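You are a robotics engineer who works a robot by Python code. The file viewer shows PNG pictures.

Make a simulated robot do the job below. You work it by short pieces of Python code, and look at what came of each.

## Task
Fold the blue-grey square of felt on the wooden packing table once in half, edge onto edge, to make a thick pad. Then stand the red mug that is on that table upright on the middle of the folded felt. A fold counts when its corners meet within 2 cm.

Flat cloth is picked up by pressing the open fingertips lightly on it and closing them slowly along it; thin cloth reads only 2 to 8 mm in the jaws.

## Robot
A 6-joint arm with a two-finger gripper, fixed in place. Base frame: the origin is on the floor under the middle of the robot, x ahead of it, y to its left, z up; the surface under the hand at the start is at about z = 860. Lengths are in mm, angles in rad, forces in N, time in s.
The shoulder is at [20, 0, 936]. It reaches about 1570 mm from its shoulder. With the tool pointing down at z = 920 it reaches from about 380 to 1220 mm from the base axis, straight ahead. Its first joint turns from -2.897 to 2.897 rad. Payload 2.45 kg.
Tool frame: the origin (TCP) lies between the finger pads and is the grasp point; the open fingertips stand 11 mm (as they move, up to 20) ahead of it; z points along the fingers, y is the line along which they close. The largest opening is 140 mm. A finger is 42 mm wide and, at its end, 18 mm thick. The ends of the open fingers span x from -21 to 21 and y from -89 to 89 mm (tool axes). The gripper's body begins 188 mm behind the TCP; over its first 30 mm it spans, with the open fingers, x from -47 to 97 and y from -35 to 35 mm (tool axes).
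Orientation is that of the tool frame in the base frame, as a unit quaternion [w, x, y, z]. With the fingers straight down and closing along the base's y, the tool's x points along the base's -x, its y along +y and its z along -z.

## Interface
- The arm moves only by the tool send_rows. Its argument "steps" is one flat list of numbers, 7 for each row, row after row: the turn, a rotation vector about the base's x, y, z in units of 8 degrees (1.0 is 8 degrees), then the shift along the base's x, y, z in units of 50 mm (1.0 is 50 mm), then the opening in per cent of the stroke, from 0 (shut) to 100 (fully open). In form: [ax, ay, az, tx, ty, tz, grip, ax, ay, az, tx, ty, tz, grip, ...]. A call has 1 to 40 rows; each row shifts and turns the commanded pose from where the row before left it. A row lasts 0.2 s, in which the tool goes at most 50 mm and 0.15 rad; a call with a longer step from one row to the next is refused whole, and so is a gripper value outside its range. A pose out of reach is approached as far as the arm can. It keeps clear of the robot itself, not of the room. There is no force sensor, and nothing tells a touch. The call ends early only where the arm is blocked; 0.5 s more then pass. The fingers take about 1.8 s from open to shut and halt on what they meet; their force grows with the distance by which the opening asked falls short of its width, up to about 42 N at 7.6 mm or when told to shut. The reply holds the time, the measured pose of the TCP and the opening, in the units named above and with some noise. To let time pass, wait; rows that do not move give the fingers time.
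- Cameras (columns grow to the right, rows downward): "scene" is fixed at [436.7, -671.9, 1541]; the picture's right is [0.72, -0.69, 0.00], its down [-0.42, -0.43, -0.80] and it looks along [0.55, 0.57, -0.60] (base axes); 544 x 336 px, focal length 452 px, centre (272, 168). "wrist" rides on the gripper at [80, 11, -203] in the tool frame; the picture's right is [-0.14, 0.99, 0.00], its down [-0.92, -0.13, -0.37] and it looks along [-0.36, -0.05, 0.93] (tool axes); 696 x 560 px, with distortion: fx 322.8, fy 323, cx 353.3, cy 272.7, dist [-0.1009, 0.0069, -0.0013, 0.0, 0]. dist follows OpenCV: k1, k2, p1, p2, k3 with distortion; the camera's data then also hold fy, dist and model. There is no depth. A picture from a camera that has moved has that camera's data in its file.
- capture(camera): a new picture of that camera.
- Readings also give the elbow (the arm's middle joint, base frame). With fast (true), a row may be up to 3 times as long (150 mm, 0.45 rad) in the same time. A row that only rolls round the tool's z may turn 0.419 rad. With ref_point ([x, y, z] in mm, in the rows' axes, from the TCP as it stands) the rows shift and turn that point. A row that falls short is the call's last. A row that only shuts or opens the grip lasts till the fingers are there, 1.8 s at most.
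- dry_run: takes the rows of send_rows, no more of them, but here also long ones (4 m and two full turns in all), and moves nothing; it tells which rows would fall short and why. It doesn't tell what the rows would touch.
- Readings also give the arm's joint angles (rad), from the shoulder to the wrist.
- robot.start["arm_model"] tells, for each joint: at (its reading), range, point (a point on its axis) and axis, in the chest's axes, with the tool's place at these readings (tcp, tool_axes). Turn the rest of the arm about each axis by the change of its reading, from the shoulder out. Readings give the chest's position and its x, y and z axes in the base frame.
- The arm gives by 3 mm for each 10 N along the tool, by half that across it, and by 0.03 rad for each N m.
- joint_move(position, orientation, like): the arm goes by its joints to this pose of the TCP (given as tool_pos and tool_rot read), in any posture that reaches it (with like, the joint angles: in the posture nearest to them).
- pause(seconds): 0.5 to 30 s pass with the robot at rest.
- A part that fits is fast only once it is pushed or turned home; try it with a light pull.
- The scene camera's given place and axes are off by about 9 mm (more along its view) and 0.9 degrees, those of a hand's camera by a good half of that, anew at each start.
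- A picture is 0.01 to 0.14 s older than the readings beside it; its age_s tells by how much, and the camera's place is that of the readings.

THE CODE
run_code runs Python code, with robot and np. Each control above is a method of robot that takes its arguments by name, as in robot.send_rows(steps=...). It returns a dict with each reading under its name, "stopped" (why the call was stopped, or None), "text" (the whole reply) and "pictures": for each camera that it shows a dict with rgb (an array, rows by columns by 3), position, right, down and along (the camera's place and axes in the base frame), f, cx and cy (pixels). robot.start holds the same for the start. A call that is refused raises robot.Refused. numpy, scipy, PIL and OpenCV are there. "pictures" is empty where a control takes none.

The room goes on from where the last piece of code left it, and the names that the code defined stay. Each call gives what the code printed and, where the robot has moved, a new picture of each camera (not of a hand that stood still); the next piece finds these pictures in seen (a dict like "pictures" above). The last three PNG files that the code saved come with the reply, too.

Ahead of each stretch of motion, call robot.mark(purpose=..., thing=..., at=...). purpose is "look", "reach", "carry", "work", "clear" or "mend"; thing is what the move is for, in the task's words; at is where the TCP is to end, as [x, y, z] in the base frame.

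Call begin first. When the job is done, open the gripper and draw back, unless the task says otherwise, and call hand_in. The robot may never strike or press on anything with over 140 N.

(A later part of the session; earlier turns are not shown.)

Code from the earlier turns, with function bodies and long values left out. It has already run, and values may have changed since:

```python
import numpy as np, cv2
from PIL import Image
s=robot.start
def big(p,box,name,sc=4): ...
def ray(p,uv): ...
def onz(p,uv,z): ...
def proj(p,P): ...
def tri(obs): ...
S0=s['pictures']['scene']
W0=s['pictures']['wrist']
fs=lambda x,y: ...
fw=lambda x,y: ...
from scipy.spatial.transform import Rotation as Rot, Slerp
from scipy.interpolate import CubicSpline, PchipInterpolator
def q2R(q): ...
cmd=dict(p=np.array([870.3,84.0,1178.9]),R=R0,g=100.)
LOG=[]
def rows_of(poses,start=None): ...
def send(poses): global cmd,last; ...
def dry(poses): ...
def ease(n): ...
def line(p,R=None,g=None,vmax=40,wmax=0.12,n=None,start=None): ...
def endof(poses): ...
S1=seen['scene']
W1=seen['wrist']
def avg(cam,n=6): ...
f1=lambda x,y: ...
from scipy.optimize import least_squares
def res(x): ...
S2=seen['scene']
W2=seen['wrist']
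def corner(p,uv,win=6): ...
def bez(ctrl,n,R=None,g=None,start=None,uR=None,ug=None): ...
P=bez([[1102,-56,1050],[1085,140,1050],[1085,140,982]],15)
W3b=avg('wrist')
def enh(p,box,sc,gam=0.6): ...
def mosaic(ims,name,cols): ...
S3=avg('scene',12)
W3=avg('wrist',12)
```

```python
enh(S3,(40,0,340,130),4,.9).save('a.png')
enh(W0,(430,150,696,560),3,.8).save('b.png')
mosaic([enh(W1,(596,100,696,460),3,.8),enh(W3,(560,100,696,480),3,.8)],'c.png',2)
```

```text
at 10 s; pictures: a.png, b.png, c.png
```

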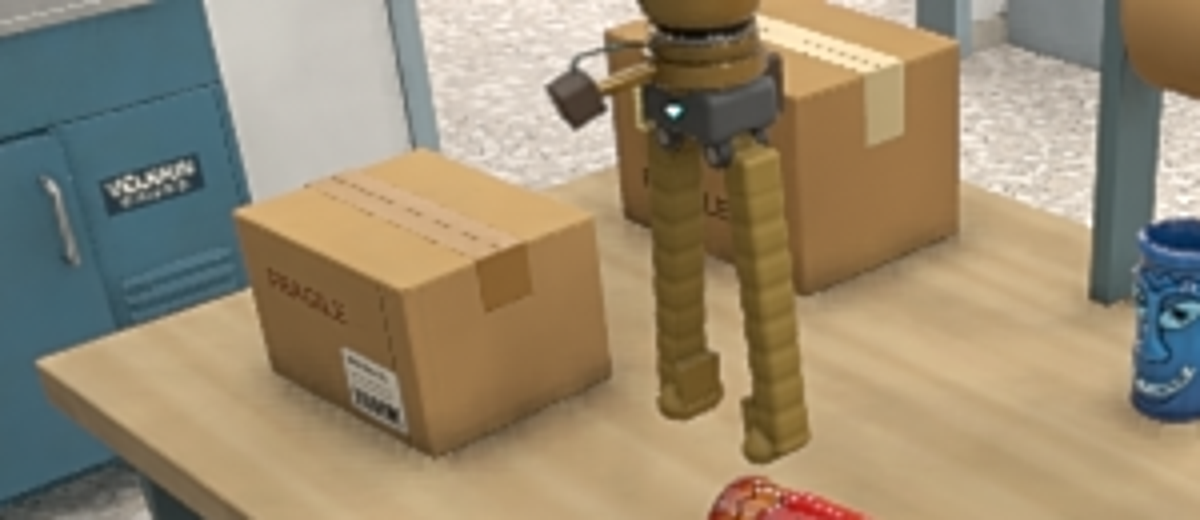

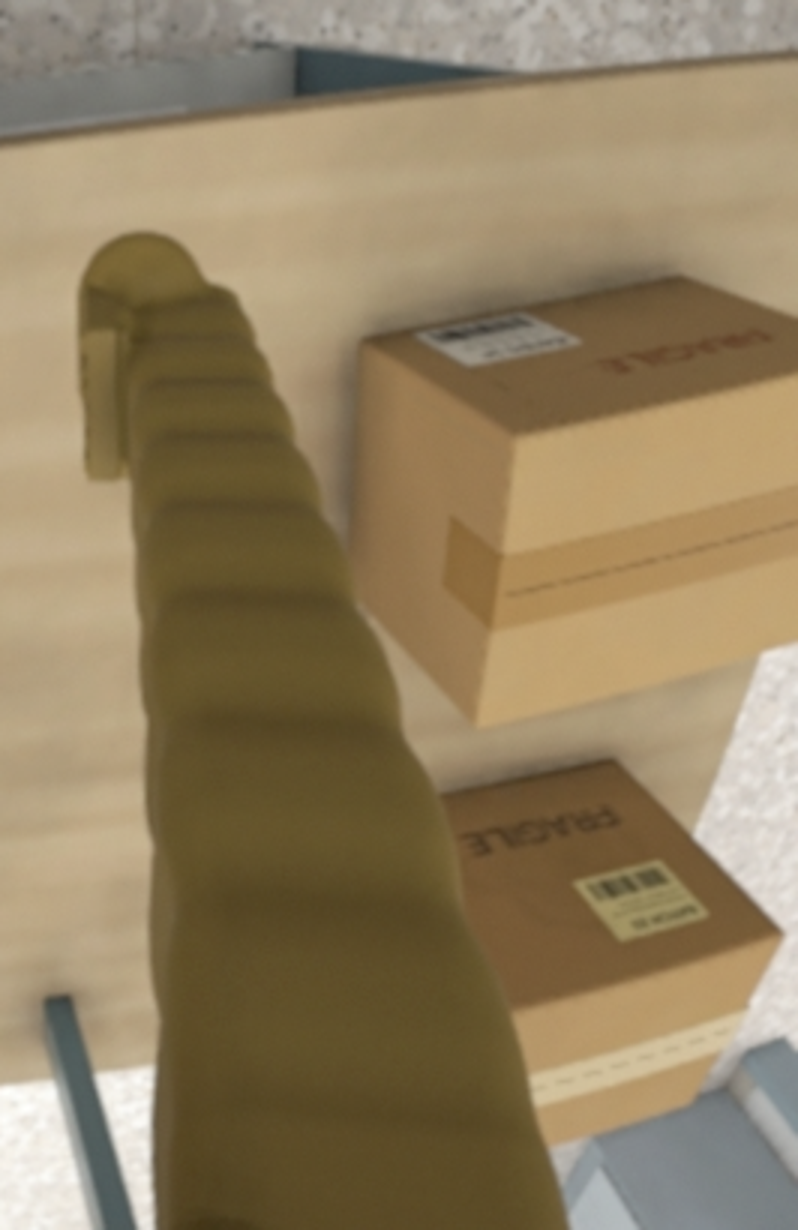

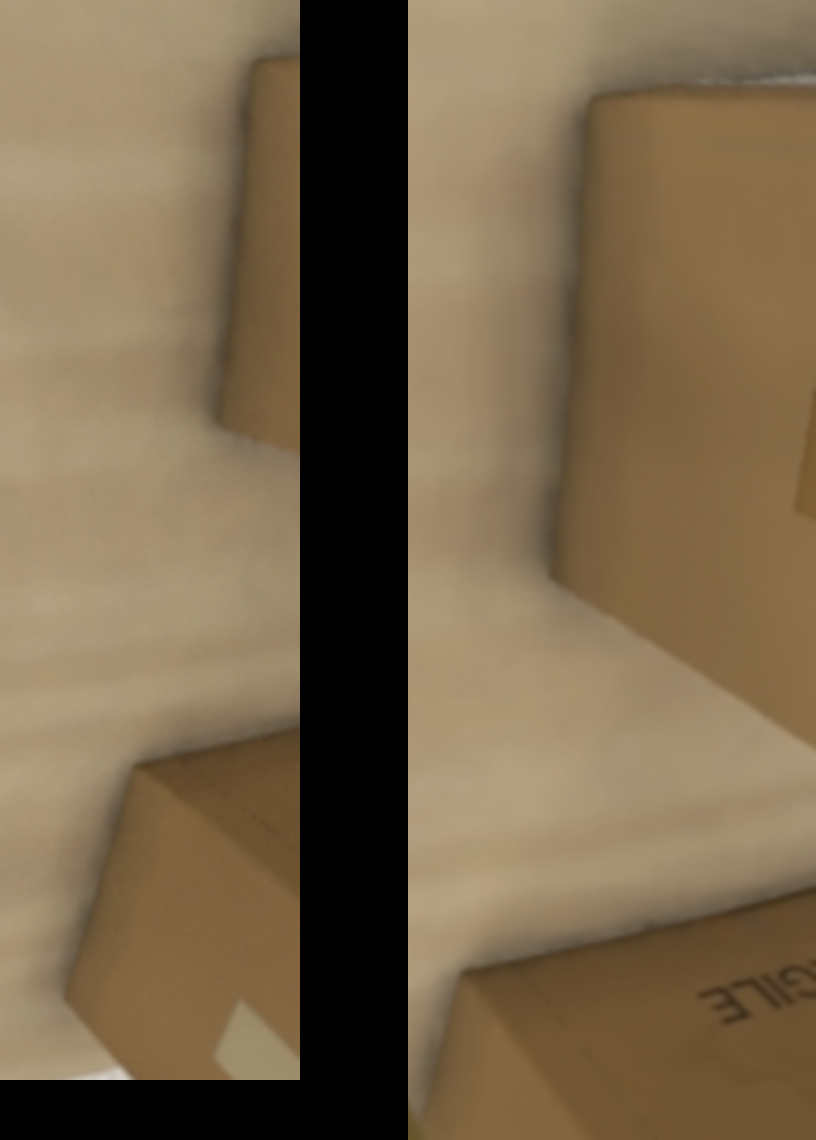

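```python
def F(x0,y0,sc,ox=0,oy=0): return lambda x,y:(x0+(x-ox)/sc-.5,y0+(y-oy)/sc-.5)
sa=F(40,0,4); wb=F(430,150,3); wc1=F(596,100,3); wc3=F(560,100,3,408); sb=F(185,60,5)
TP={'W0':s,'W1':LOG[0],'W2':LOG[1],'W3':LOG[2]}
PIC={'W0':W0,'W1':W1,'W2':W2,'W3':W3,'S':S0}
pts={
 'NL':dict(W0=fw(766,101),W1=f1(1016,60),W2=(398.7,33),S=fs(89,587)),
 'NR':dict(W0=fw(97,194),W1=f1(52,235),W2=(81.5,96),S=fs(469,849)),
 'FL':dict(W0=fw(852,660),W1=f1(1069,962),W2=F(230,180,4)(728,594)),
 'FR':dict(W2=(170,359),S=fs(802,587)),
 'NL2':dict(W3=(229,100.5),S=sb(115,582)),
 'FR2':dict(W3=(104,392),S=sb(920,540)),
 'b1':dict(W0=wb(362,340),W1=wc1(254,60),W3=wc3(590,96),S=sa(435,455)),
 'b2':dict(W1=wc1(219,425),W3=wc3(553,578),S=sa(611,376)),
 'b3':dict(W0=wb(680,275),S=sa(273,369)),
 'b1t':dict(W0=wb(515,435),S=sa(405,290)),
 'b2t':dict(W0=wb(478,726),S=sa(593,214)),
 'c1':dict(W1=wc1(136,766),W3=wc3(462,970),S=sa(804,294)),
 'c2':dict(W1=wc1(65,995),S=sa(959,231)),
 'c3':dict(W0=wb(613,759),S=sa(625,216)),
 'c3t':dict(W0=wb(783,933),S=sa(605,32)),
 'rim':dict(W0=fw(645,683),W1=f1(888,787),W2=F(230,180,4)(490,440),S=fs(366,314)),
 'green':dict(W0=(289,529),W1=(334,504),S=fs(821,160)),
 'blue':dict(W0=(386,522),S=fs(588,78)),
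}
ontable={'b1':0,'b2':0,'b3':0,'c1':0,'c2':0,'c3':0,'NL':3,'NR':3,'FR':3,'FL':3,'NL2':3,'FR2':3}
def corr(p,e):
    B=np.stack([p['right'],p['down'],p['along']],1).astype(float)
    U,_,Vt=np.linalg.svd(B);B=U@Vt
    q=dict(p);q['position']=np.array(p['position'])+B@e[:3];B2=B@Rot.from_rotvec(e[3:]).as_matrix()
    q['right'],q['down'],q['along']=B2.T;return q
# fingertip ball centres: (tool reading, side, scene px, wrist px)
m=lambda x0,y0,ox,oy:F(x0,y0,6,ox,oy)
tips=[('W0',1,m(105,35,0,0)(113,97),F(440,215,5,400,0)(588,165)),('W0',-1,m(105,35,0,0)(390,237),F(190,245,5)(175,185)),
      ('W1',1,m(230,55,600,0)(713,125),None),('W1',-1,m(230,55,600,0)(1033,267),None),
      ('W2',1,m(235,100,0,330)(166,464),F(230,180,4)(777,277)),('W2',-1,m(235,100,0,330)(351,558),F(230,180,4)(178,358)),
      ('W3',1,m(175,75,600,330)(805,484),F(375,220,5,400,500)(588,660)),('W3',-1,m(175,75,600,330)(931,549),F(250,235,5,0,500)(183,670))]
names=list(pts)
X0=np.array([tri([(PIC[k],uv) for k,uv in pts[n].items()])[0] for n in names])
def tipp(k,side,t):
    w=TP[k]['width']; z=t[2]+9*(1-(w/140)**2)*0.8
    return np.array(TP[k]['tool_pos'])+q2R(TP[k]['tool_rot']).apply([t[0],side*(w/2+t[1]),z])
def resid(x):
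    ew,es,zt,t=x[:6],x[6:12],x[12],x[13:16];X=x[16:].reshape(-1,3)
    C={k:corr(p,es if k=='S' else ew) for k,p in PIC.items()}
    out=[]
    for n,P_ in zip(names,X):
        for k,uv in pts[n].items(): out+=list((proj(C[k],P_)[0]-uv)/(0.5 if k=='S' else 0.9))
        if n in ontable: out.append((P_[2]-zt-ontable[n])/1.5)
    for k,sd,su,wu in tips:
        P_=tipp(k,sd,t); out+=list((proj(C['S'],P_)[0]-su)/0.7)
        if wu is not None: out+=list((proj(C[k],P_)[0]-wu)/1.5)
    out+=list(ew[:3]/3)+list(ew[3:]/0.006)+list(es[:3]/7)+list(es[3:]/0.011)+[(t[0]-12)/4,(t[1]-9)/3,(t[2]-1)/2.5]
    return np.array(out)
x0=np.r_[np.zeros(12),862,12,9,1,X0.ravel()]
o=least_squares(resid,x0,x_scale=np.r_[[1]*3,[.002]*3,[1]*3,[.002]*3,np.ones(len(x0)-12)],loss='soft_l1')
EW,ES,ZT=o.x[:6],o.x[6:12],o.x[12]
cov=np.linalg.inv(o.jac.T@o.jac);sd=np.sqrt(np.diag(cov))
print('wrist',EW[:3],np.degrees(EW[3:]).round(2).tolist(),'scene',ES[:3],np.degrees(ES[3:]).round(2).tolist(),'table',ZT,sd[12],'tip',o.x[13:16],'rms',np.sqrt(np.mean(o.fun**2)))
for n,P_ in zip(names,o.x[16:].reshape(-1,3)): print(n,P_)
print(o.fun)
```

```text
wrist [ 0.8 -1.7  7.3] [0.31, 0.27, 0.01] scene [ 6.6  0.2 -8.6] [0.28, 1.09, 1.11] table 862.9783430922645 4.093450196611927 tip [11.7 12.4 -1.7] rms 0.6930643436056446
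NL [930.8   8.8 865. ]
NR [ 929.5 -291.8  866. ]
FL [1219.5   -2.7  866. ]
FR [1225.6 -296.4  865.5]
NL2 [949.1  47.4 865.2]
FR2 [1250.3 -218.   866.5]
b1 [1017.9  414.1  863.8]
b2 [1193.6  424.3  862.8]
b3 [1005.2  628.1  863.3]
b1t [1017.7  412.4  998.6]
b2t [1193.4  425.   998.7]
c1 [1401.6  420.8  863.5]
c2 [1593.6  420.8  863. ]
c3 [1401.2  674.4  863. ]
c3t [1402.7  676.3 1035.8]
rim [1101.5  -53.9 1005.1]
green [1472.9 -129.5 1000.5]
blue [1471.4   68.9 1000.1]
[ 0.6  0.6  0.7  0.6 -1.9 -0.7 -0.3 -0.4 -0.6  1.   0.4  1.  -0.3 -2.
  0.2 -0.1  0.3  0.   0.3  0.3  0.7 -0.1 -0.8 -0.1  0.  -0.2  0.1 -0.1
 -0.1 -0.3 -0.2  0.1 -0.3 -0.4 -0.6  0.2 -0.   0.1  0.2  0.4 -0.4 -0.1
  0.1  1.2  0.1 -0.1 -0.7  0.9  0.5 -0.1  0.1  0.2 -0.7  0.9 -0.7 -0.1
  0.3  0.3  0.   0.8  0.2 -0.2  1.2 -1.3  0.4 -0.   0.3 -0.2  0.2 -0.2
 -0.3  0.7 -0.   0.9  0.6  0.3 -0.2  0.6 -0.5  0.3 -0.   0.1 -0.5  0.3
 -0.2  0.  -0.1 -0.6  0.2 -0.5 -0.5 -0.6 -1.1 -0.5  0.6  1.8 -1.1  0.5
 -0.3  0.1  0.3 -0.7  0.3 -0.5 -0.  -0.2  0.1 -0.2  0.2 -0.5 -0.5 -0.5
  0.8  0.3  0.5 -1.4  0.5  1.1  1.   1.2  0.3 -0.9 -0.4  0.6  0.1 -0.8
 -1.1  0.5 -0.2 -1.   0.9 -0.6 -0.4 -0.9  1.4 -0.9  0.3 -0.6  2.4  0.9
  0.8  0.   0.9  0.  -1.2  0.4  1.7  1.8 -0.1  1.1 -1.1]
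at 10 s; pictures: none, as the robot has not moved
```

```python
cw=lambda p:corr(p,EW); cs=lambda p:corr(p,ES)
def circ(c,a,r,n=90):
    a=np.array(a,float)/np.linalg.norm(a);u=np.cross(a,[0.3,0.1,1]);u/=np.linalg.norm(u);v=np.cross(a,u)
    t=np.linspace(0,2*np.pi,n);return np.array(c)+r*(np.cos(t)[:,None]*u+np.sin(t)[:,None]*v)
def overlay(p,box,sc,curves,gam=.8):
    im=np.array(enh(p,box,sc,gam))
    for c in curves:
        uv=(proj(p,c)+.5-np.array(box[:2]))*sc
        if len(uv)==1: cv2.circle(im,tuple(int(a) for a in uv[0]),4,(0,255,0),1)
        else: cv2.polylines(im,[uv.astype(np.int32)],False,(0,255,0),1,cv2.LINE_AA)
    return Image.fromarray(im)
w3=F(160,170,4); s8=F(225,115,8,0,600)
CW,CS=cw(W3),cs(S3)
rimW=[w3(*a) for a in [(697,124),(725,170),(760,290),(785,400),(775,428)]]
rimS=[sb(*a) for a in [(215,294),(180,315),(160,350),(156,390),(172,418)]]
baseS=[s8(*a) for a in [(265,915),(268,865),(300,808),(345,775),(375,785),(384,810)]]
baseW=[w3(*a) for a in [(96,375),(105,450),(135,515)]]
def dist_to(p,c,uvs):
    q=proj(p,c);out=[]
    for uv in uvs:
        d=np.linalg.norm(q-uv,axis=1);out.append(d.min())
    return out
def mug(x):
    c=x[:3];a=np.array([np.sin(x[3])*np.cos(x[4]),np.cos(x[3])*np.cos(x[4]),np.sin(x[4])]);return c,a
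def rs(x):
    c,a=mug(x);R_=circ(c+138*a,a,37,720);B_=circ(c,a,x[5],720)
    return dist_to(CW,R_,rimW)+dist_to(CS,R_,rimS)+dist_to(CS,B_,baseS)+dist_to(CW,B_,baseW)+[(x[5]-31)/2]
o=least_squares(rs,[1105,5,900,0,0,31],x_scale=[1,1,1,.01,.01,1],diff_step=1e-3)
c,a=mug(o.x);print(c,np.degrees(o.x[3:5]),o.x[5],c+140*a,np.array(o.fun))
cv=[circ(c+138*a,a,37),circ(c,a,o.x[5]),circ(c+70*a,a,39)]
mosaic([overlay(CW,(160,170,400,350),4,cv),overlay(CS,(200,100,310,190),8,cv)],'a.png',1)
MB,MA=c,a
```

```text
[1096.8   -3.4  908.8] [-5.2 -7.6] 28.875490330504707 [1084.2  134.8  890.3] [ 0.8  1.3  1.6  1.4  0.9  0.9  0.1  0.1  0.1  0.8  0.6  1.2  3.2  2.3
  0.2  0.8  0.3  1.   0.6 -1.1]
at 10 s; pictures: a.png
```

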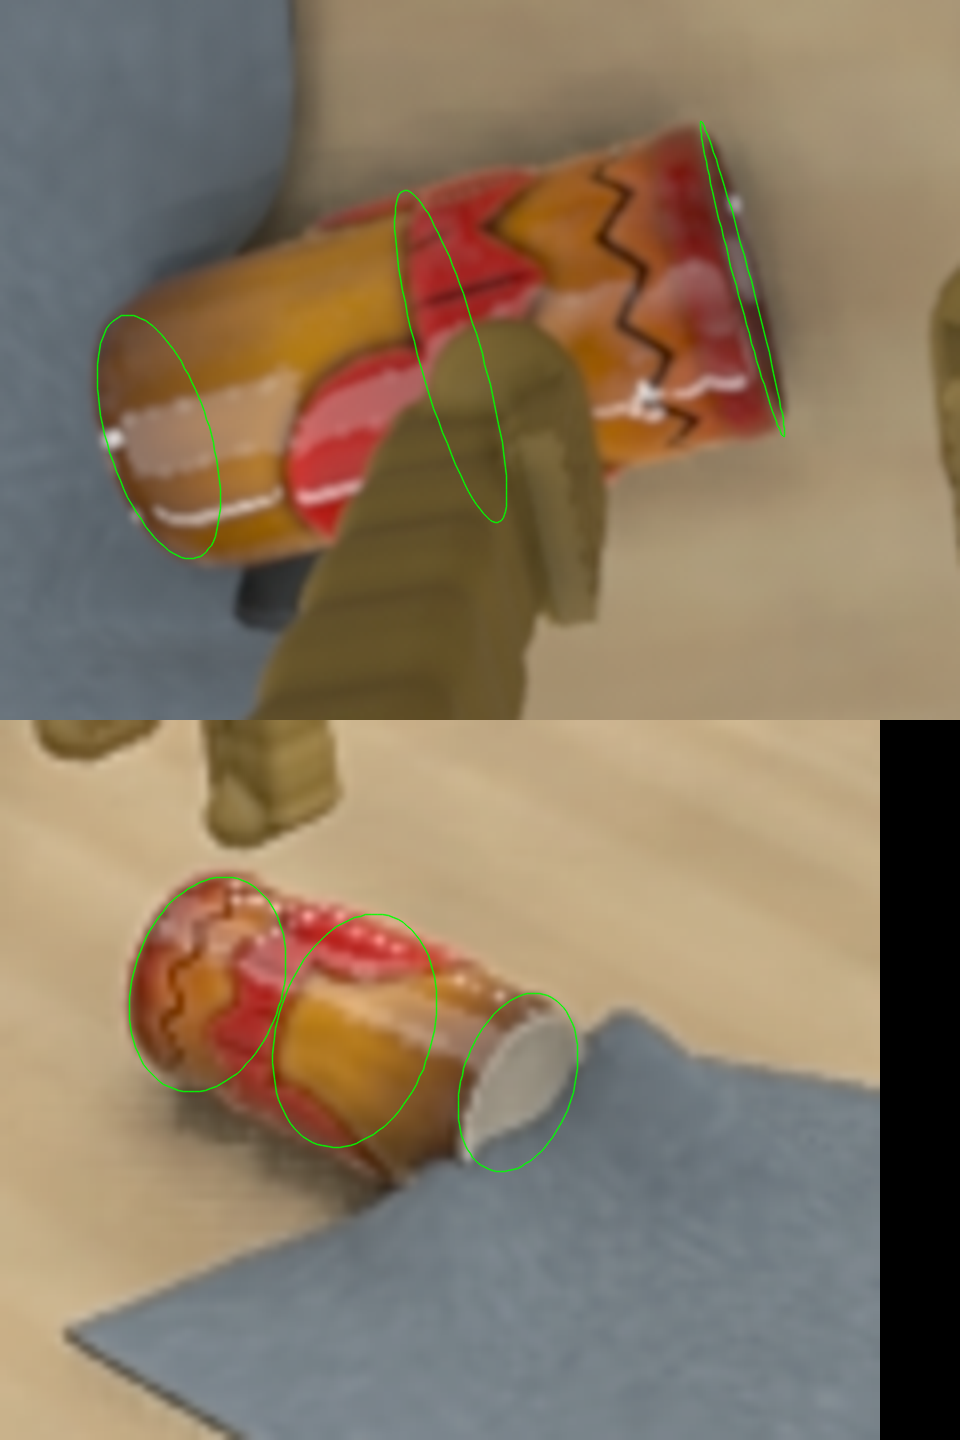

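```python
def sdist(p,c,uvs):
    q=proj(p,c);out=[]
    for uv in uvs:
        A=q[:-1];B=q[1:];d=B-A;t=np.clip(((uv-A)*d).sum(1)/((d*d).sum(1)+1e-12),0,1)
        dd=np.linalg.norm(A+t[:,None]*d-uv,axis=1).min()
        out.append(dd*(1 if cv2.pointPolygonTest(q.astype(np.float32),(float(uv[0]),float(uv[1])),False)<0 else -1))
    return out
rimW2=rimW+[w3(*a) for a in [(708,200),(735,310),(765,395)]]
def rs(x):
    c,a=mug(x);R_=circ(c+x[6]*a,a,x[7],120);B_=circ(c,a,x[5],120)
    return sdist(CW,R_,rimW2)+[2*v for v in sdist(CS,R_,rimS)+sdist(CS,B_,baseS)]+sdist(CW,B_,baseW)+[(x[6]-140)/3,(x[7]-36.5)/1]
o=least_squares(rs,[1100,0,900,-.1,0,29,140,36.5],x_scale=[1,1,1,.01,.01,1,1,1])
c,a=mug(o.x);print(c,np.degrees(o.x[3:5]),o.x[5:],c+o.x[6]*a,np.array(o.fun))
cv=[circ(c+o.x[6]*a,a,o.x[7]),circ(c,a,o.x[5]),circ(c+70*a,a,37)]
mosaic([overlay(CW,(160,170,400,350),4,cv),overlay(CS,(200,100,310,190),8,cv)],'a.png',1)
MB,MA=c,a
```

```text
[1098.8   -4.7  897.8] [-7.  -0.4] [ 32.4 139.2  36. ] [1081.7  133.5  896.9] [ 0.2  0.4  0.5  0.9  0.5  0.3  0.4 -0.5 -0.4 -0.6 -0.4 -0.4  0.1 -0.6
  0.7  0.2  0.  -0.4 -0.8 -0.3  0.4  0.7 -0.3 -0.5]
at 10 s; pictures: a.png
```

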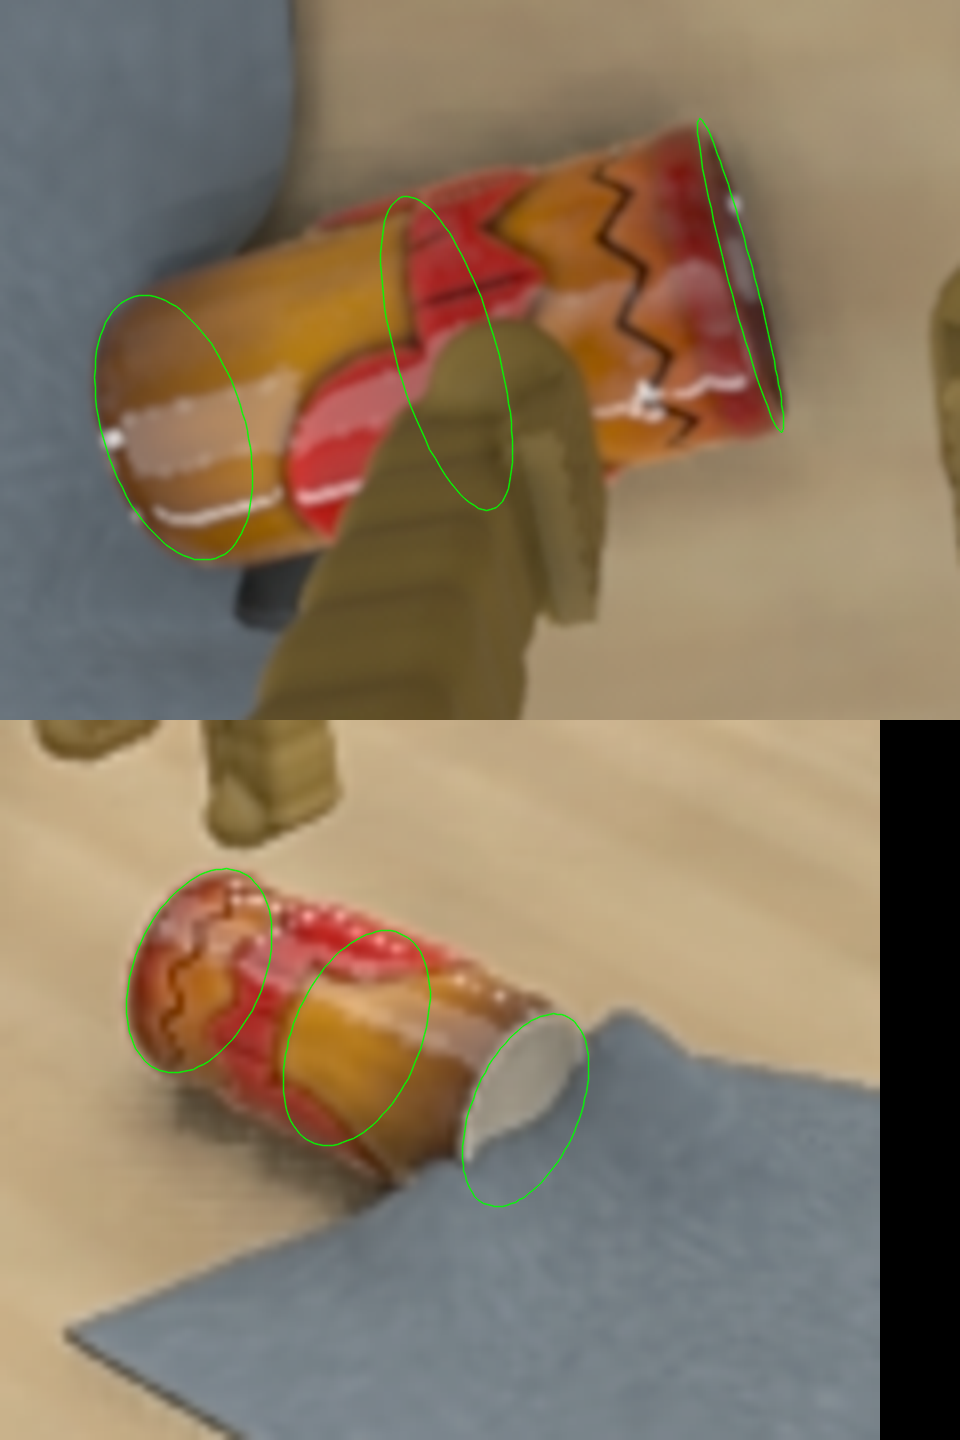

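```python
ez=np.array([0,0,1.]);ah=np.array([MA[0],MA[1],0]);ah/=np.linalg.norm(ah)
def frame(z,x): z=z/np.linalg.norm(z);x=x-z*(x@z);x/=np.linalg.norm(x);return Rot.from_matrix(np.stack([x,np.cross(z,x),z],1))
al=np.radians(50)
zg=-(np.sin(al)*ah+np.cos(al)*ez);Rg=frame(zg,-np.cos(al)*ah+np.sin(al)*ez)
G=MB+76*MA; G[2]=897
sm=lambda u:(lambda t:t*t*(3-2*t))(np.clip(u,0,1))
def spl(wp,n,start=None):
    # wp: list of (time fraction, p, R, g); monotone smooth interpolation, at rest at both ends
    c=cmd if start is None else start
    wp=[(0,c['p'],c['R'],c['g'])]+wp; T=np.array([w[0] for w in wp],float)
    Y=np.array([np.r_[w[1],(w[2]*c['R'].inv()).as_rotvec(),w[3]] for w in wp],float)
    d=PchipInterpolator(T,Y).derivative()(T);d[0]=0;d[-1]=0
    from scipy.interpolate import CubicHermiteSpline
    Z=CubicHermiteSpline(T,Y,d)(np.arange(1,n+1)/n)
    return [(z[:3],Rot.from_rotvec(z[3:6])*c['R'],float(np.clip(z[6],0,100))) for z in Z]
def chk(P,start=None):
    st,_=rows_of(P,start);A=np.array(st).reshape(-1,7)
    print('rows',len(A),'max mm',round(np.linalg.norm(A[:,3:6],axis=1).max()*50,1),'max rad',round(np.radians(np.linalg.norm(A[:,:3],axis=1).max()*8),3))
P1=spl([(0.68,G-115*zg+[0,0,8],Rg,82),(1,G,Rg,82)],30)
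chk(P1)
# fingertip clearance to the lying mug
def tipdist(P):
    out=[]
    for p,R,g in P:
        w=g*1.4;T=np.array([p+R.apply([x,sd*(w/2+10),8]) for x in(-12,12) for sd in(-1,1)])
        t=np.clip((T-MB)@MA,0,140);out.append((np.linalg.norm(T-MB-t[:,None]*MA,axis=1)-40-11).min())
    return np.array(out)
print(tipdist(P1))
dry(P1)
side=np.cross(ah,ez);Rup=Rot.from_rotvec(side*np.pi/2);print(Rup.apply(ah))
Ru=Rup*Rg
dry([(G,Rg,82),(G+[0,60,60],Rot.from_rotvec(side*np.pi/4)*Rg,82),(np.array([1075,190,960]),Ru,82),(np.array([1075,190,937]),Ru,82)])
```

```text
rows 30 max mm 18.6 max rad 0.136
[26.9 27.5 28.4 29.6 31.2 33.1 35.2 36.4 36.4 36.8 37.5 38.5 39.8 41.3
 42.9 44.5 45.9 47.  47.7 48.  46.9 42.1 35.  28.1 22.3 18.3 16.5 16.6
 16.7 16.5]
every row is in reach
[ 0. -0.  1.]
every row is in reach
at 10 s; pictures: scene, wrist
```

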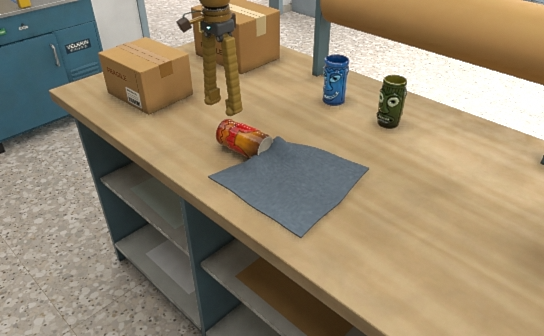

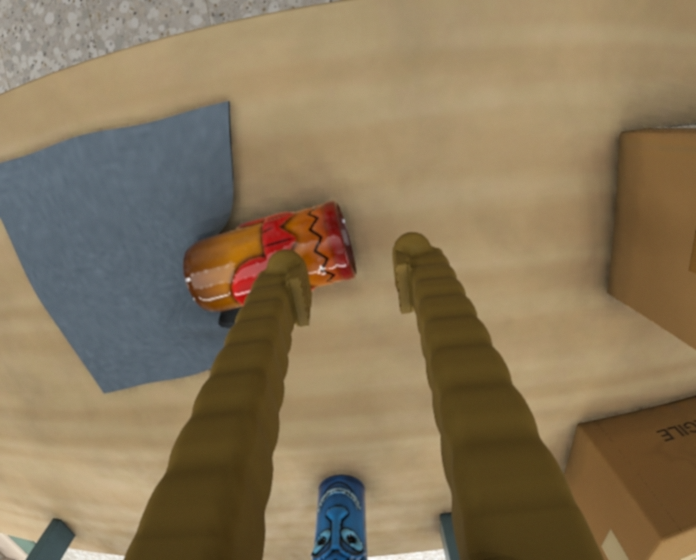

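```python
robot.mark(purpose='mend',thing='red mug',at=[float(v) for v in G])
r=send(P1); print(r['joint angles'])
```

```text
t 16.3 pos [1089.5, 70.1, 895.3] cmd [1089.5   70.7  897. ] rot err deg [0.1 0.2 0. ] w 114.6 stopped None
[-0.293, 0.909, 0.0, 1.169, -0.878, 1.372, -1.077]
at 16 s; pictures: scene, wrist
```

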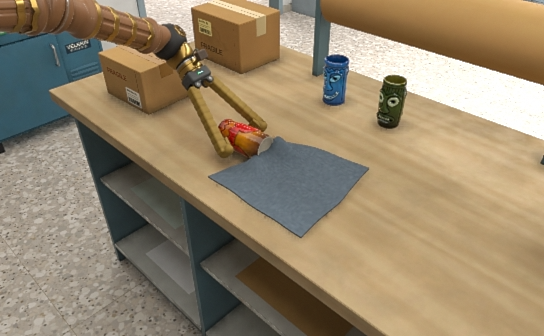

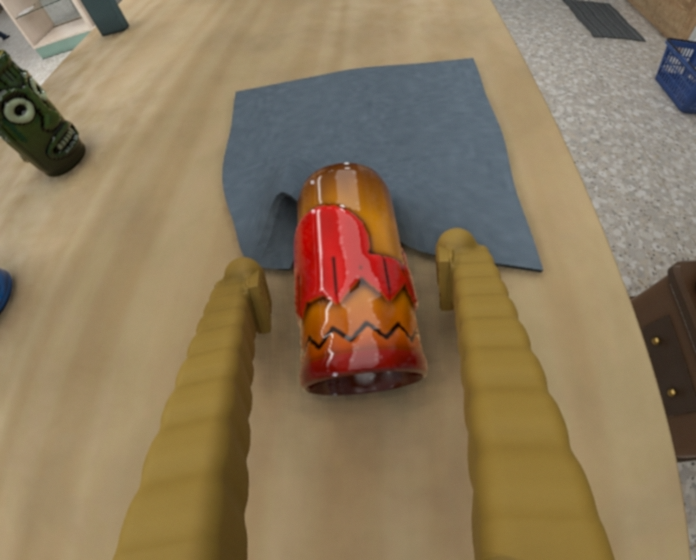

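```python
W4=avg('wrist',8);S4=avg('scene',8);T4=last
enh(W4,(210,140,490,410),4,.8).save('a.png')
enh(S4,(195,95,315,195),8,.8).save('b.png')
```

```text
at 16 s; pictures: a.png, b.png
```

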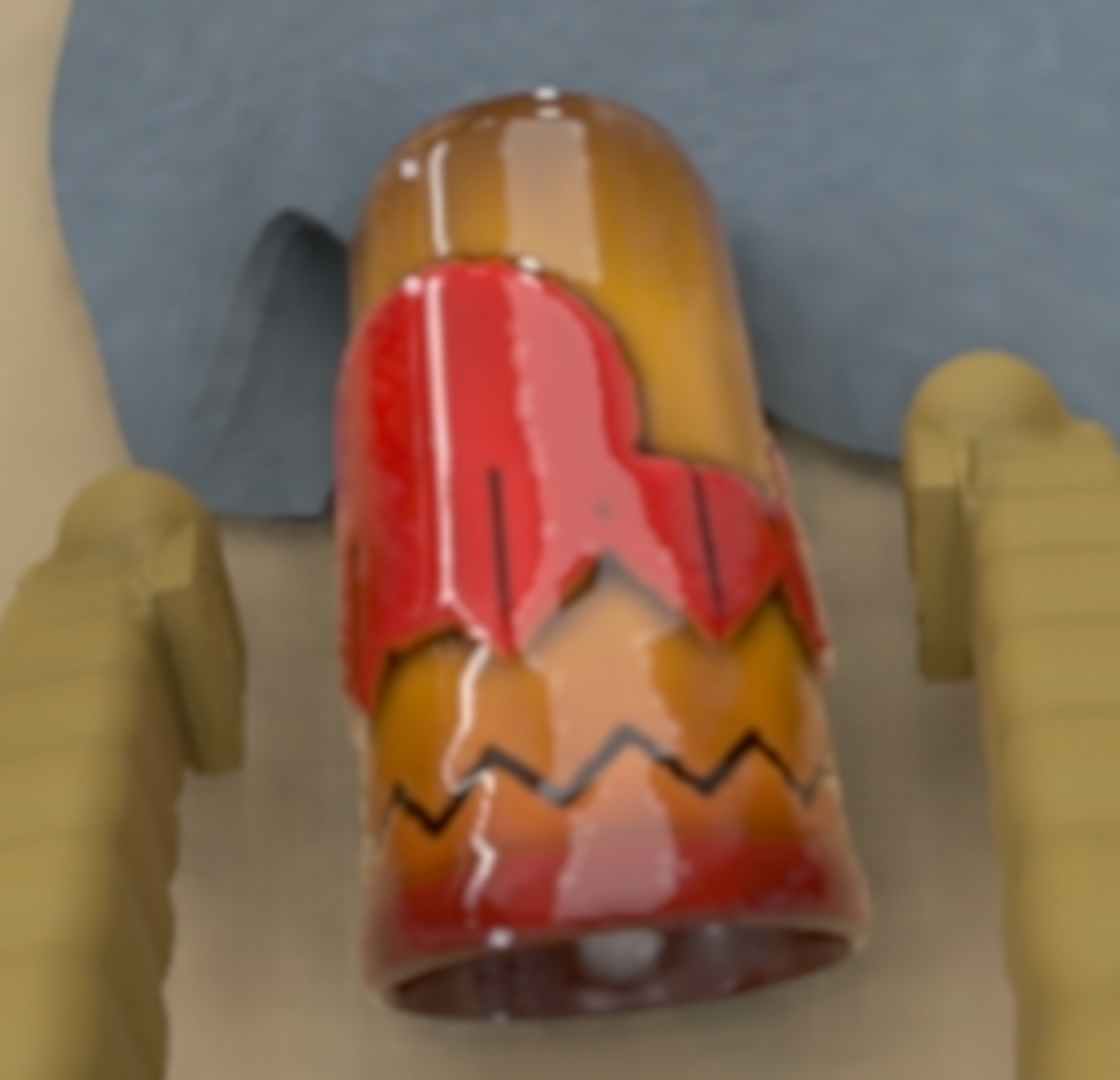

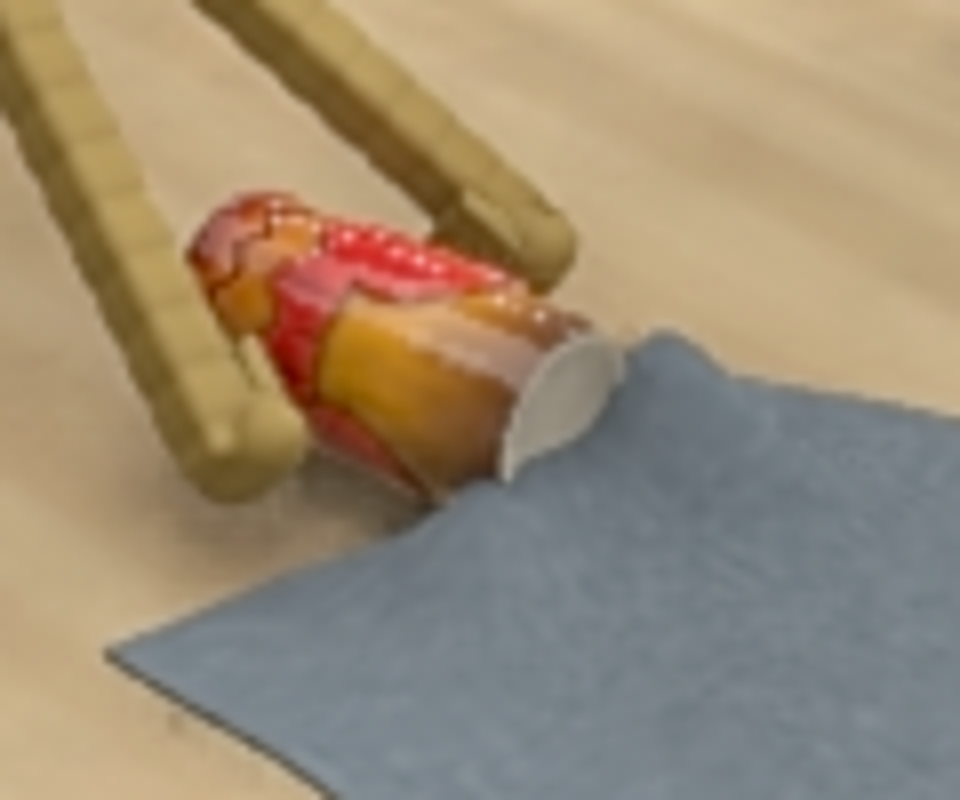

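```python
robot.mark(purpose='mend',thing='red mug',at=[float(v) for v in G+30*ah+[0,0,16]])
r=send([(G,Rg,0)])
W5=avg('wrist',3)
r=send(line(G+30*ah+[0,0,16],n=6))
W6=avg('wrist',6);S6=avg('scene',6)
mosaic([enh(W5,(210,110,490,410),2,.8),enh(W6,(210,110,490,410),2,.8)],'a.png',2)
enh(S6,(185,85,385,245),5,.8).save('b.png')
```

```text
t 18.8 pos [1089.9, 70.3, 896.5] cmd [1089.5   70.7  897. ] rot err deg [-0.1  0.3  0.1] w 77.8 stopped None
t 20.4 pos [1084.1, 100.3, 913.3] cmd [1085.8  100.5  913. ] rot err deg [0.  0.2 0. ] w 77.6 stopped None
at 20 s; pictures: scene, wrist, a.png, b.png
```

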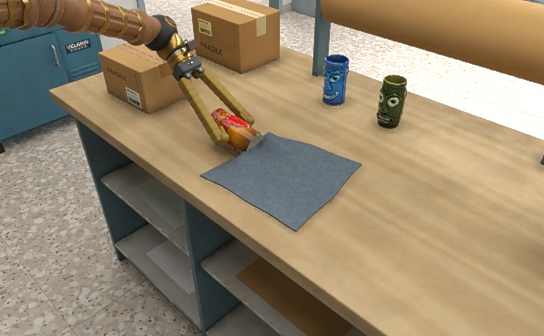

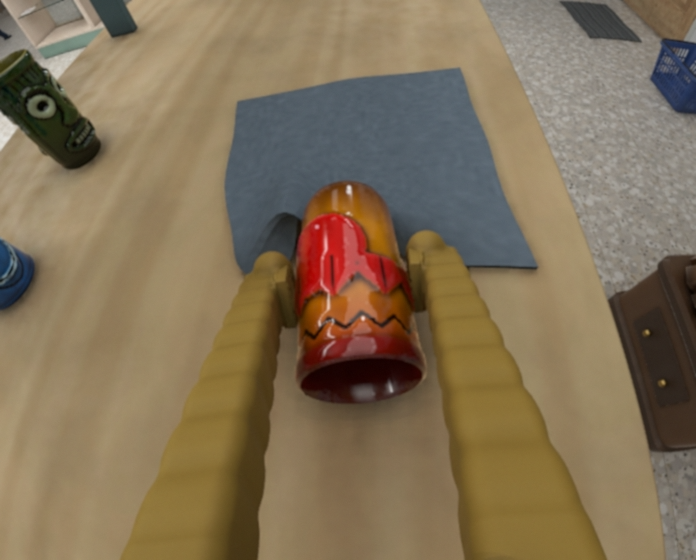

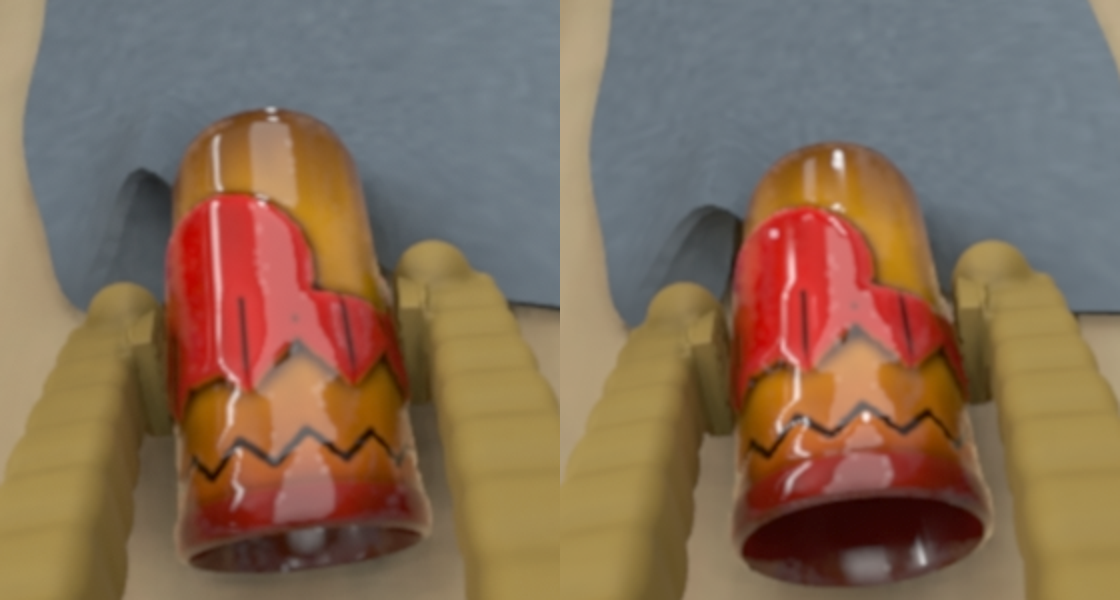

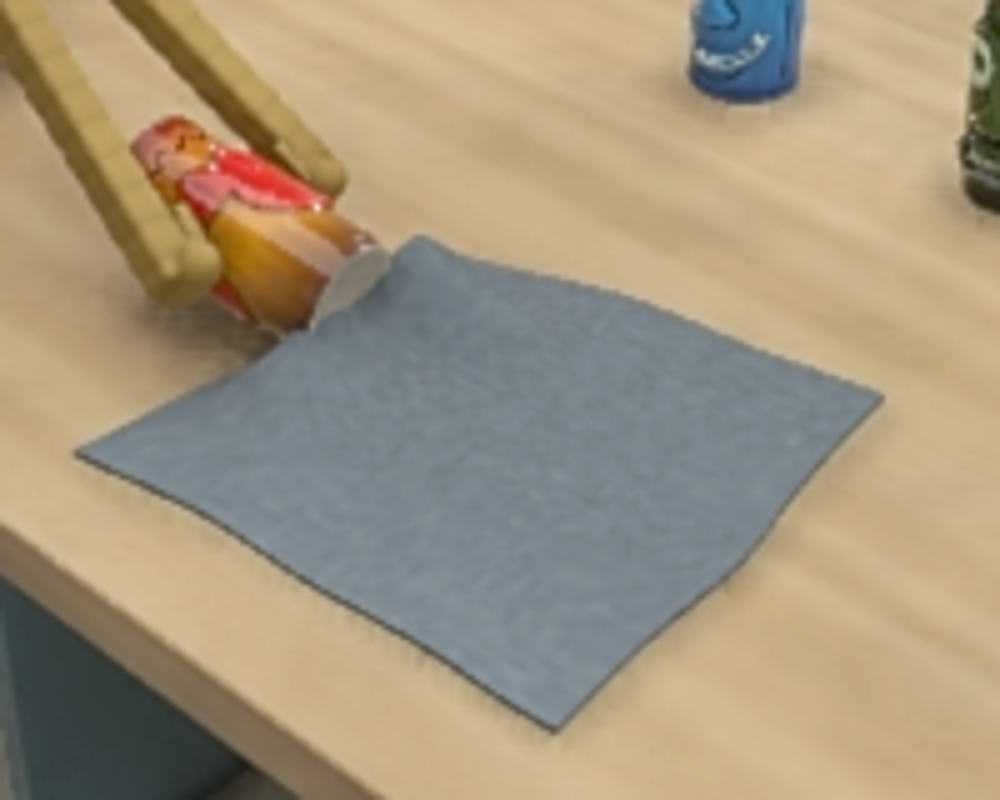

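```python
T6=last
W6=avg('wrist',8);S6=avg('scene',12)
enh(W6,(230,160,470,420),4,.7).save('a.png')
enh(S6,(200,100,290,170),12,.8).save('b.png')
```

```text
at 20 s; pictures: a.png, b.png
```

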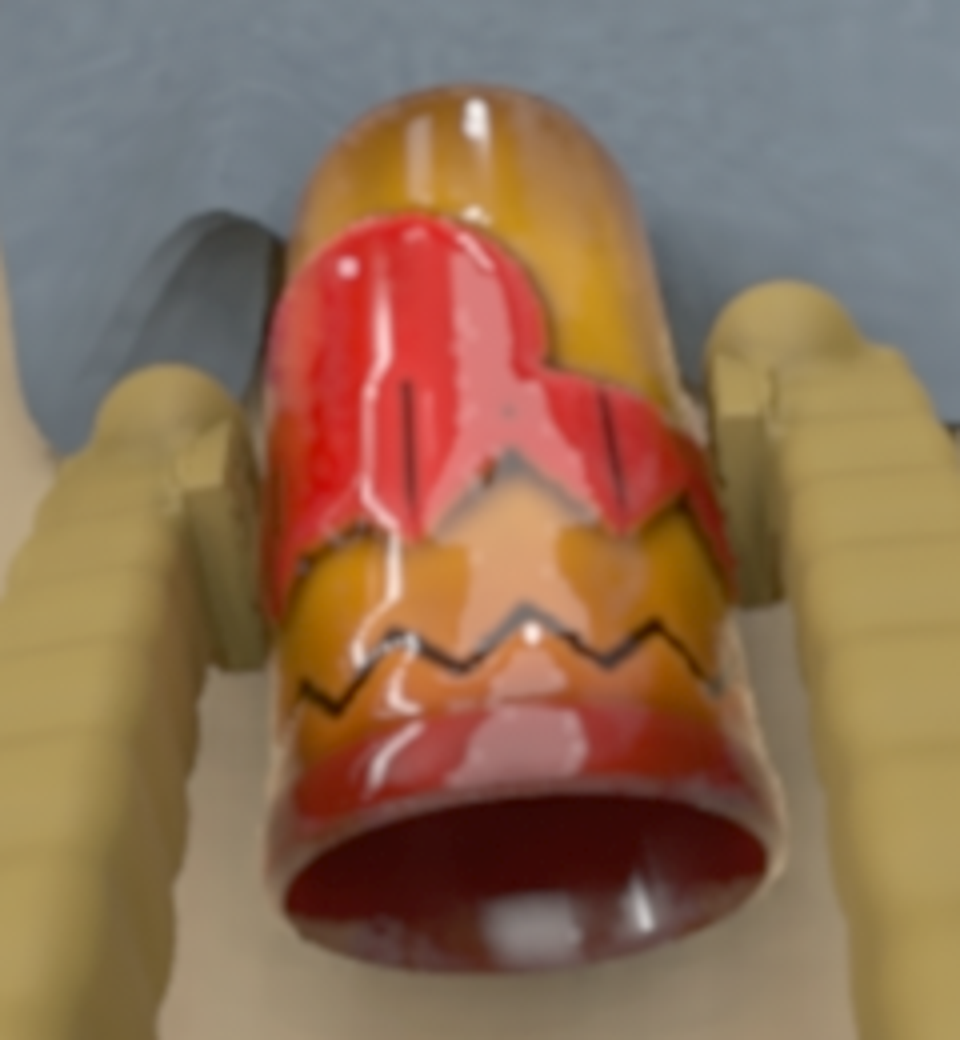

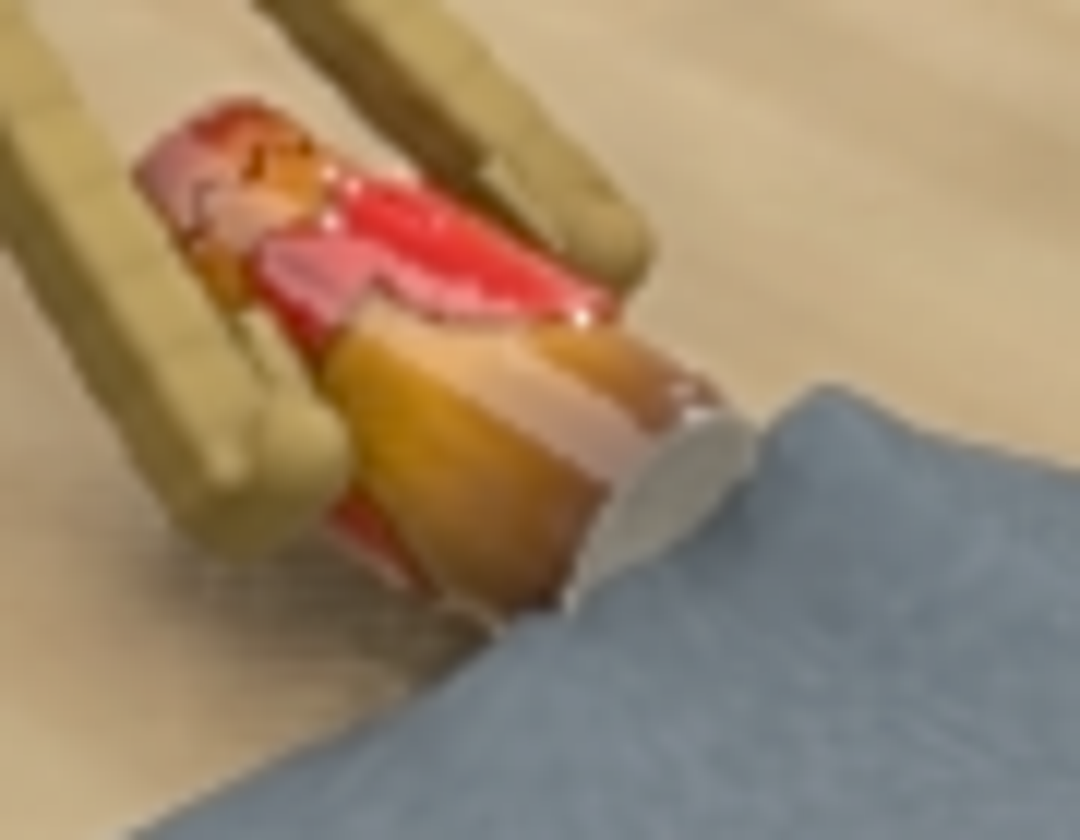

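```python
w6=F(230,160,4);s6=F(200,100,12)
def fitmug(obs,x0,L=139.2,rr=36.,rb=32.4):
    def rs(x):
        c=x[:3];a=x[3:6]/np.linalg.norm(x[3:6]);out=[(np.linalg.norm(x[3:6])-1)*10]
        for p,kind,uvs,w in obs:
            C=circ(c+L*a,a,rr,120) if kind=='rim' else circ(c+(L+1)*a,a,x[6],120) if kind=='in' else circ(c,a,rb,120)
            out+=[w*v for v in sdist(p,C,uvs)]
        return out+[(x[6]-31.5)/2]
    o=least_squares(rs,np.r_[x0,31.5],x_scale=[1,1,1,.01,.01,.01,1]);a=o.x[3:6]/np.linalg.norm(o.x[3:6])
    print('base',o.x[:3],'axis',a.round(3).tolist(),'elev',np.degrees(np.arcsin(a[2])).round(1),'rin',o.x[6].round(1),np.array(o.fun));return o.x[:3],a
C6,CS6=cw(W6),cs(S6)
c,a=fitmug([(C6,'in',[w6(*v) for v in [(285,903),(350,843),(450,810),(560,795),(680,803),(765,850)]],1),
 (C6,'rim',[w6(*v) for v in [(268,880),(320,945),(450,972),(600,958),(720,915),(785,840)]],1),
 (C6,'base',[w6(*v) for v in [(350,135),(410,95),(480,82),(560,105),(610,155)]],1),
 (CS6,'base',[s6(*v) for v in [(568,600),(600,505),(660,435),(720,408),(755,430)]],2),
 (CS6,'rim',[s6(*v) for v in [(135,175),(185,125),(240,97)]],2)],np.r_[1095,26,898,-.12,.96,.24])
cv=[circ(c+139.2*a,a,36),circ(c,a,32.4),circ(c+70*a,a,37)]
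mosaic([overlay(C6,(230,160,470,420),3,cv),overlay(CS6,(200,100,290,170),8,cv)],'a.png',2)
print('tcp along axis',(np.array(T6['tool_pos'])-c)@a, 'off',np.array(T6['tool_pos'])-c-((np.array(T6['tool_pos'])-c)@a)*a)
MB6,MA6=c,a
```

```text
base [1092.6   31.   893.9] axis [-0.128, 0.977, 0.172] elev 9.9 rin 32.9 [ 0.   0.4 -0.6 -0.2  0.3  0.1  0.1 -0.3 -0.7  0.8  0.5 -0.6 -0.3 -2.3
 -0.5  0.6  0.6  0.5 -1.4  0.1  0.3  1.   2.1 -1.4 -0.4  2.2  0.7]
tcp along axis 72.13025057272925 off [ 0.8 -1.1  7. ]
at 20 s; pictures: a.png
```

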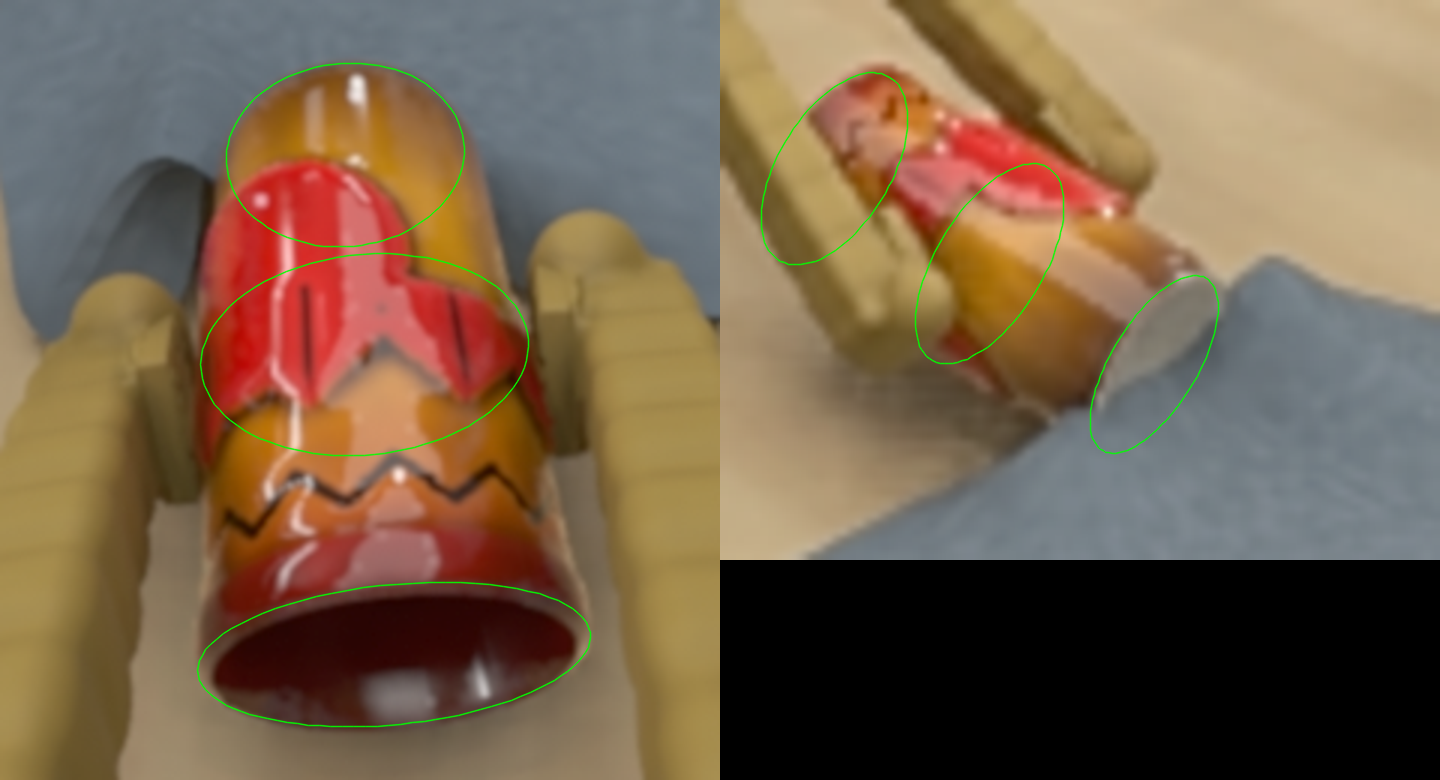

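```python
th0=np.radians(11)
ax0=np.cos(th0)*ah+np.sin(th0)*ez
p0=cmd['p'].copy();Rs=cmd['R'];B0=p0-72*ax0-7*(-np.sin(th0)*ah+np.cos(th0)*ez)
P=[]
for u in ease(20):
    dR=Rot.from_rotvec(side*(np.pi/2-th0)*u)
    B=B0+np.array([0,5*u,0]);B[2]=B0[2]+(906-B0[2])*u+8*np.sin(np.pi*u)
    P.append((B+dR.apply(p0-B0),dR*Rs,0))
chk(P);print(P[-1][0]);dry(P)
robot.mark(purpose='mend',thing='red mug',at=[float(v) for v in P[-1][0]])
r=send(P)
W7=avg('wrist',4);S7=avg('scene',6);T7=last
enh(S7,(180,60,380,240),5,.8).save('b.png')
```

```text
rows 20 max mm 8.7 max rad 0.108
[1095.1   29.7  978. ]
every row is in reach
t 24.8 pos [1094.6, 29.6, 978.4] cmd [1095.1   29.7  978. ] rot err deg [-0.1 -0.   0.2] w 77.6 stopped None
at 25 s; pictures: scene, wrist, b.png
```

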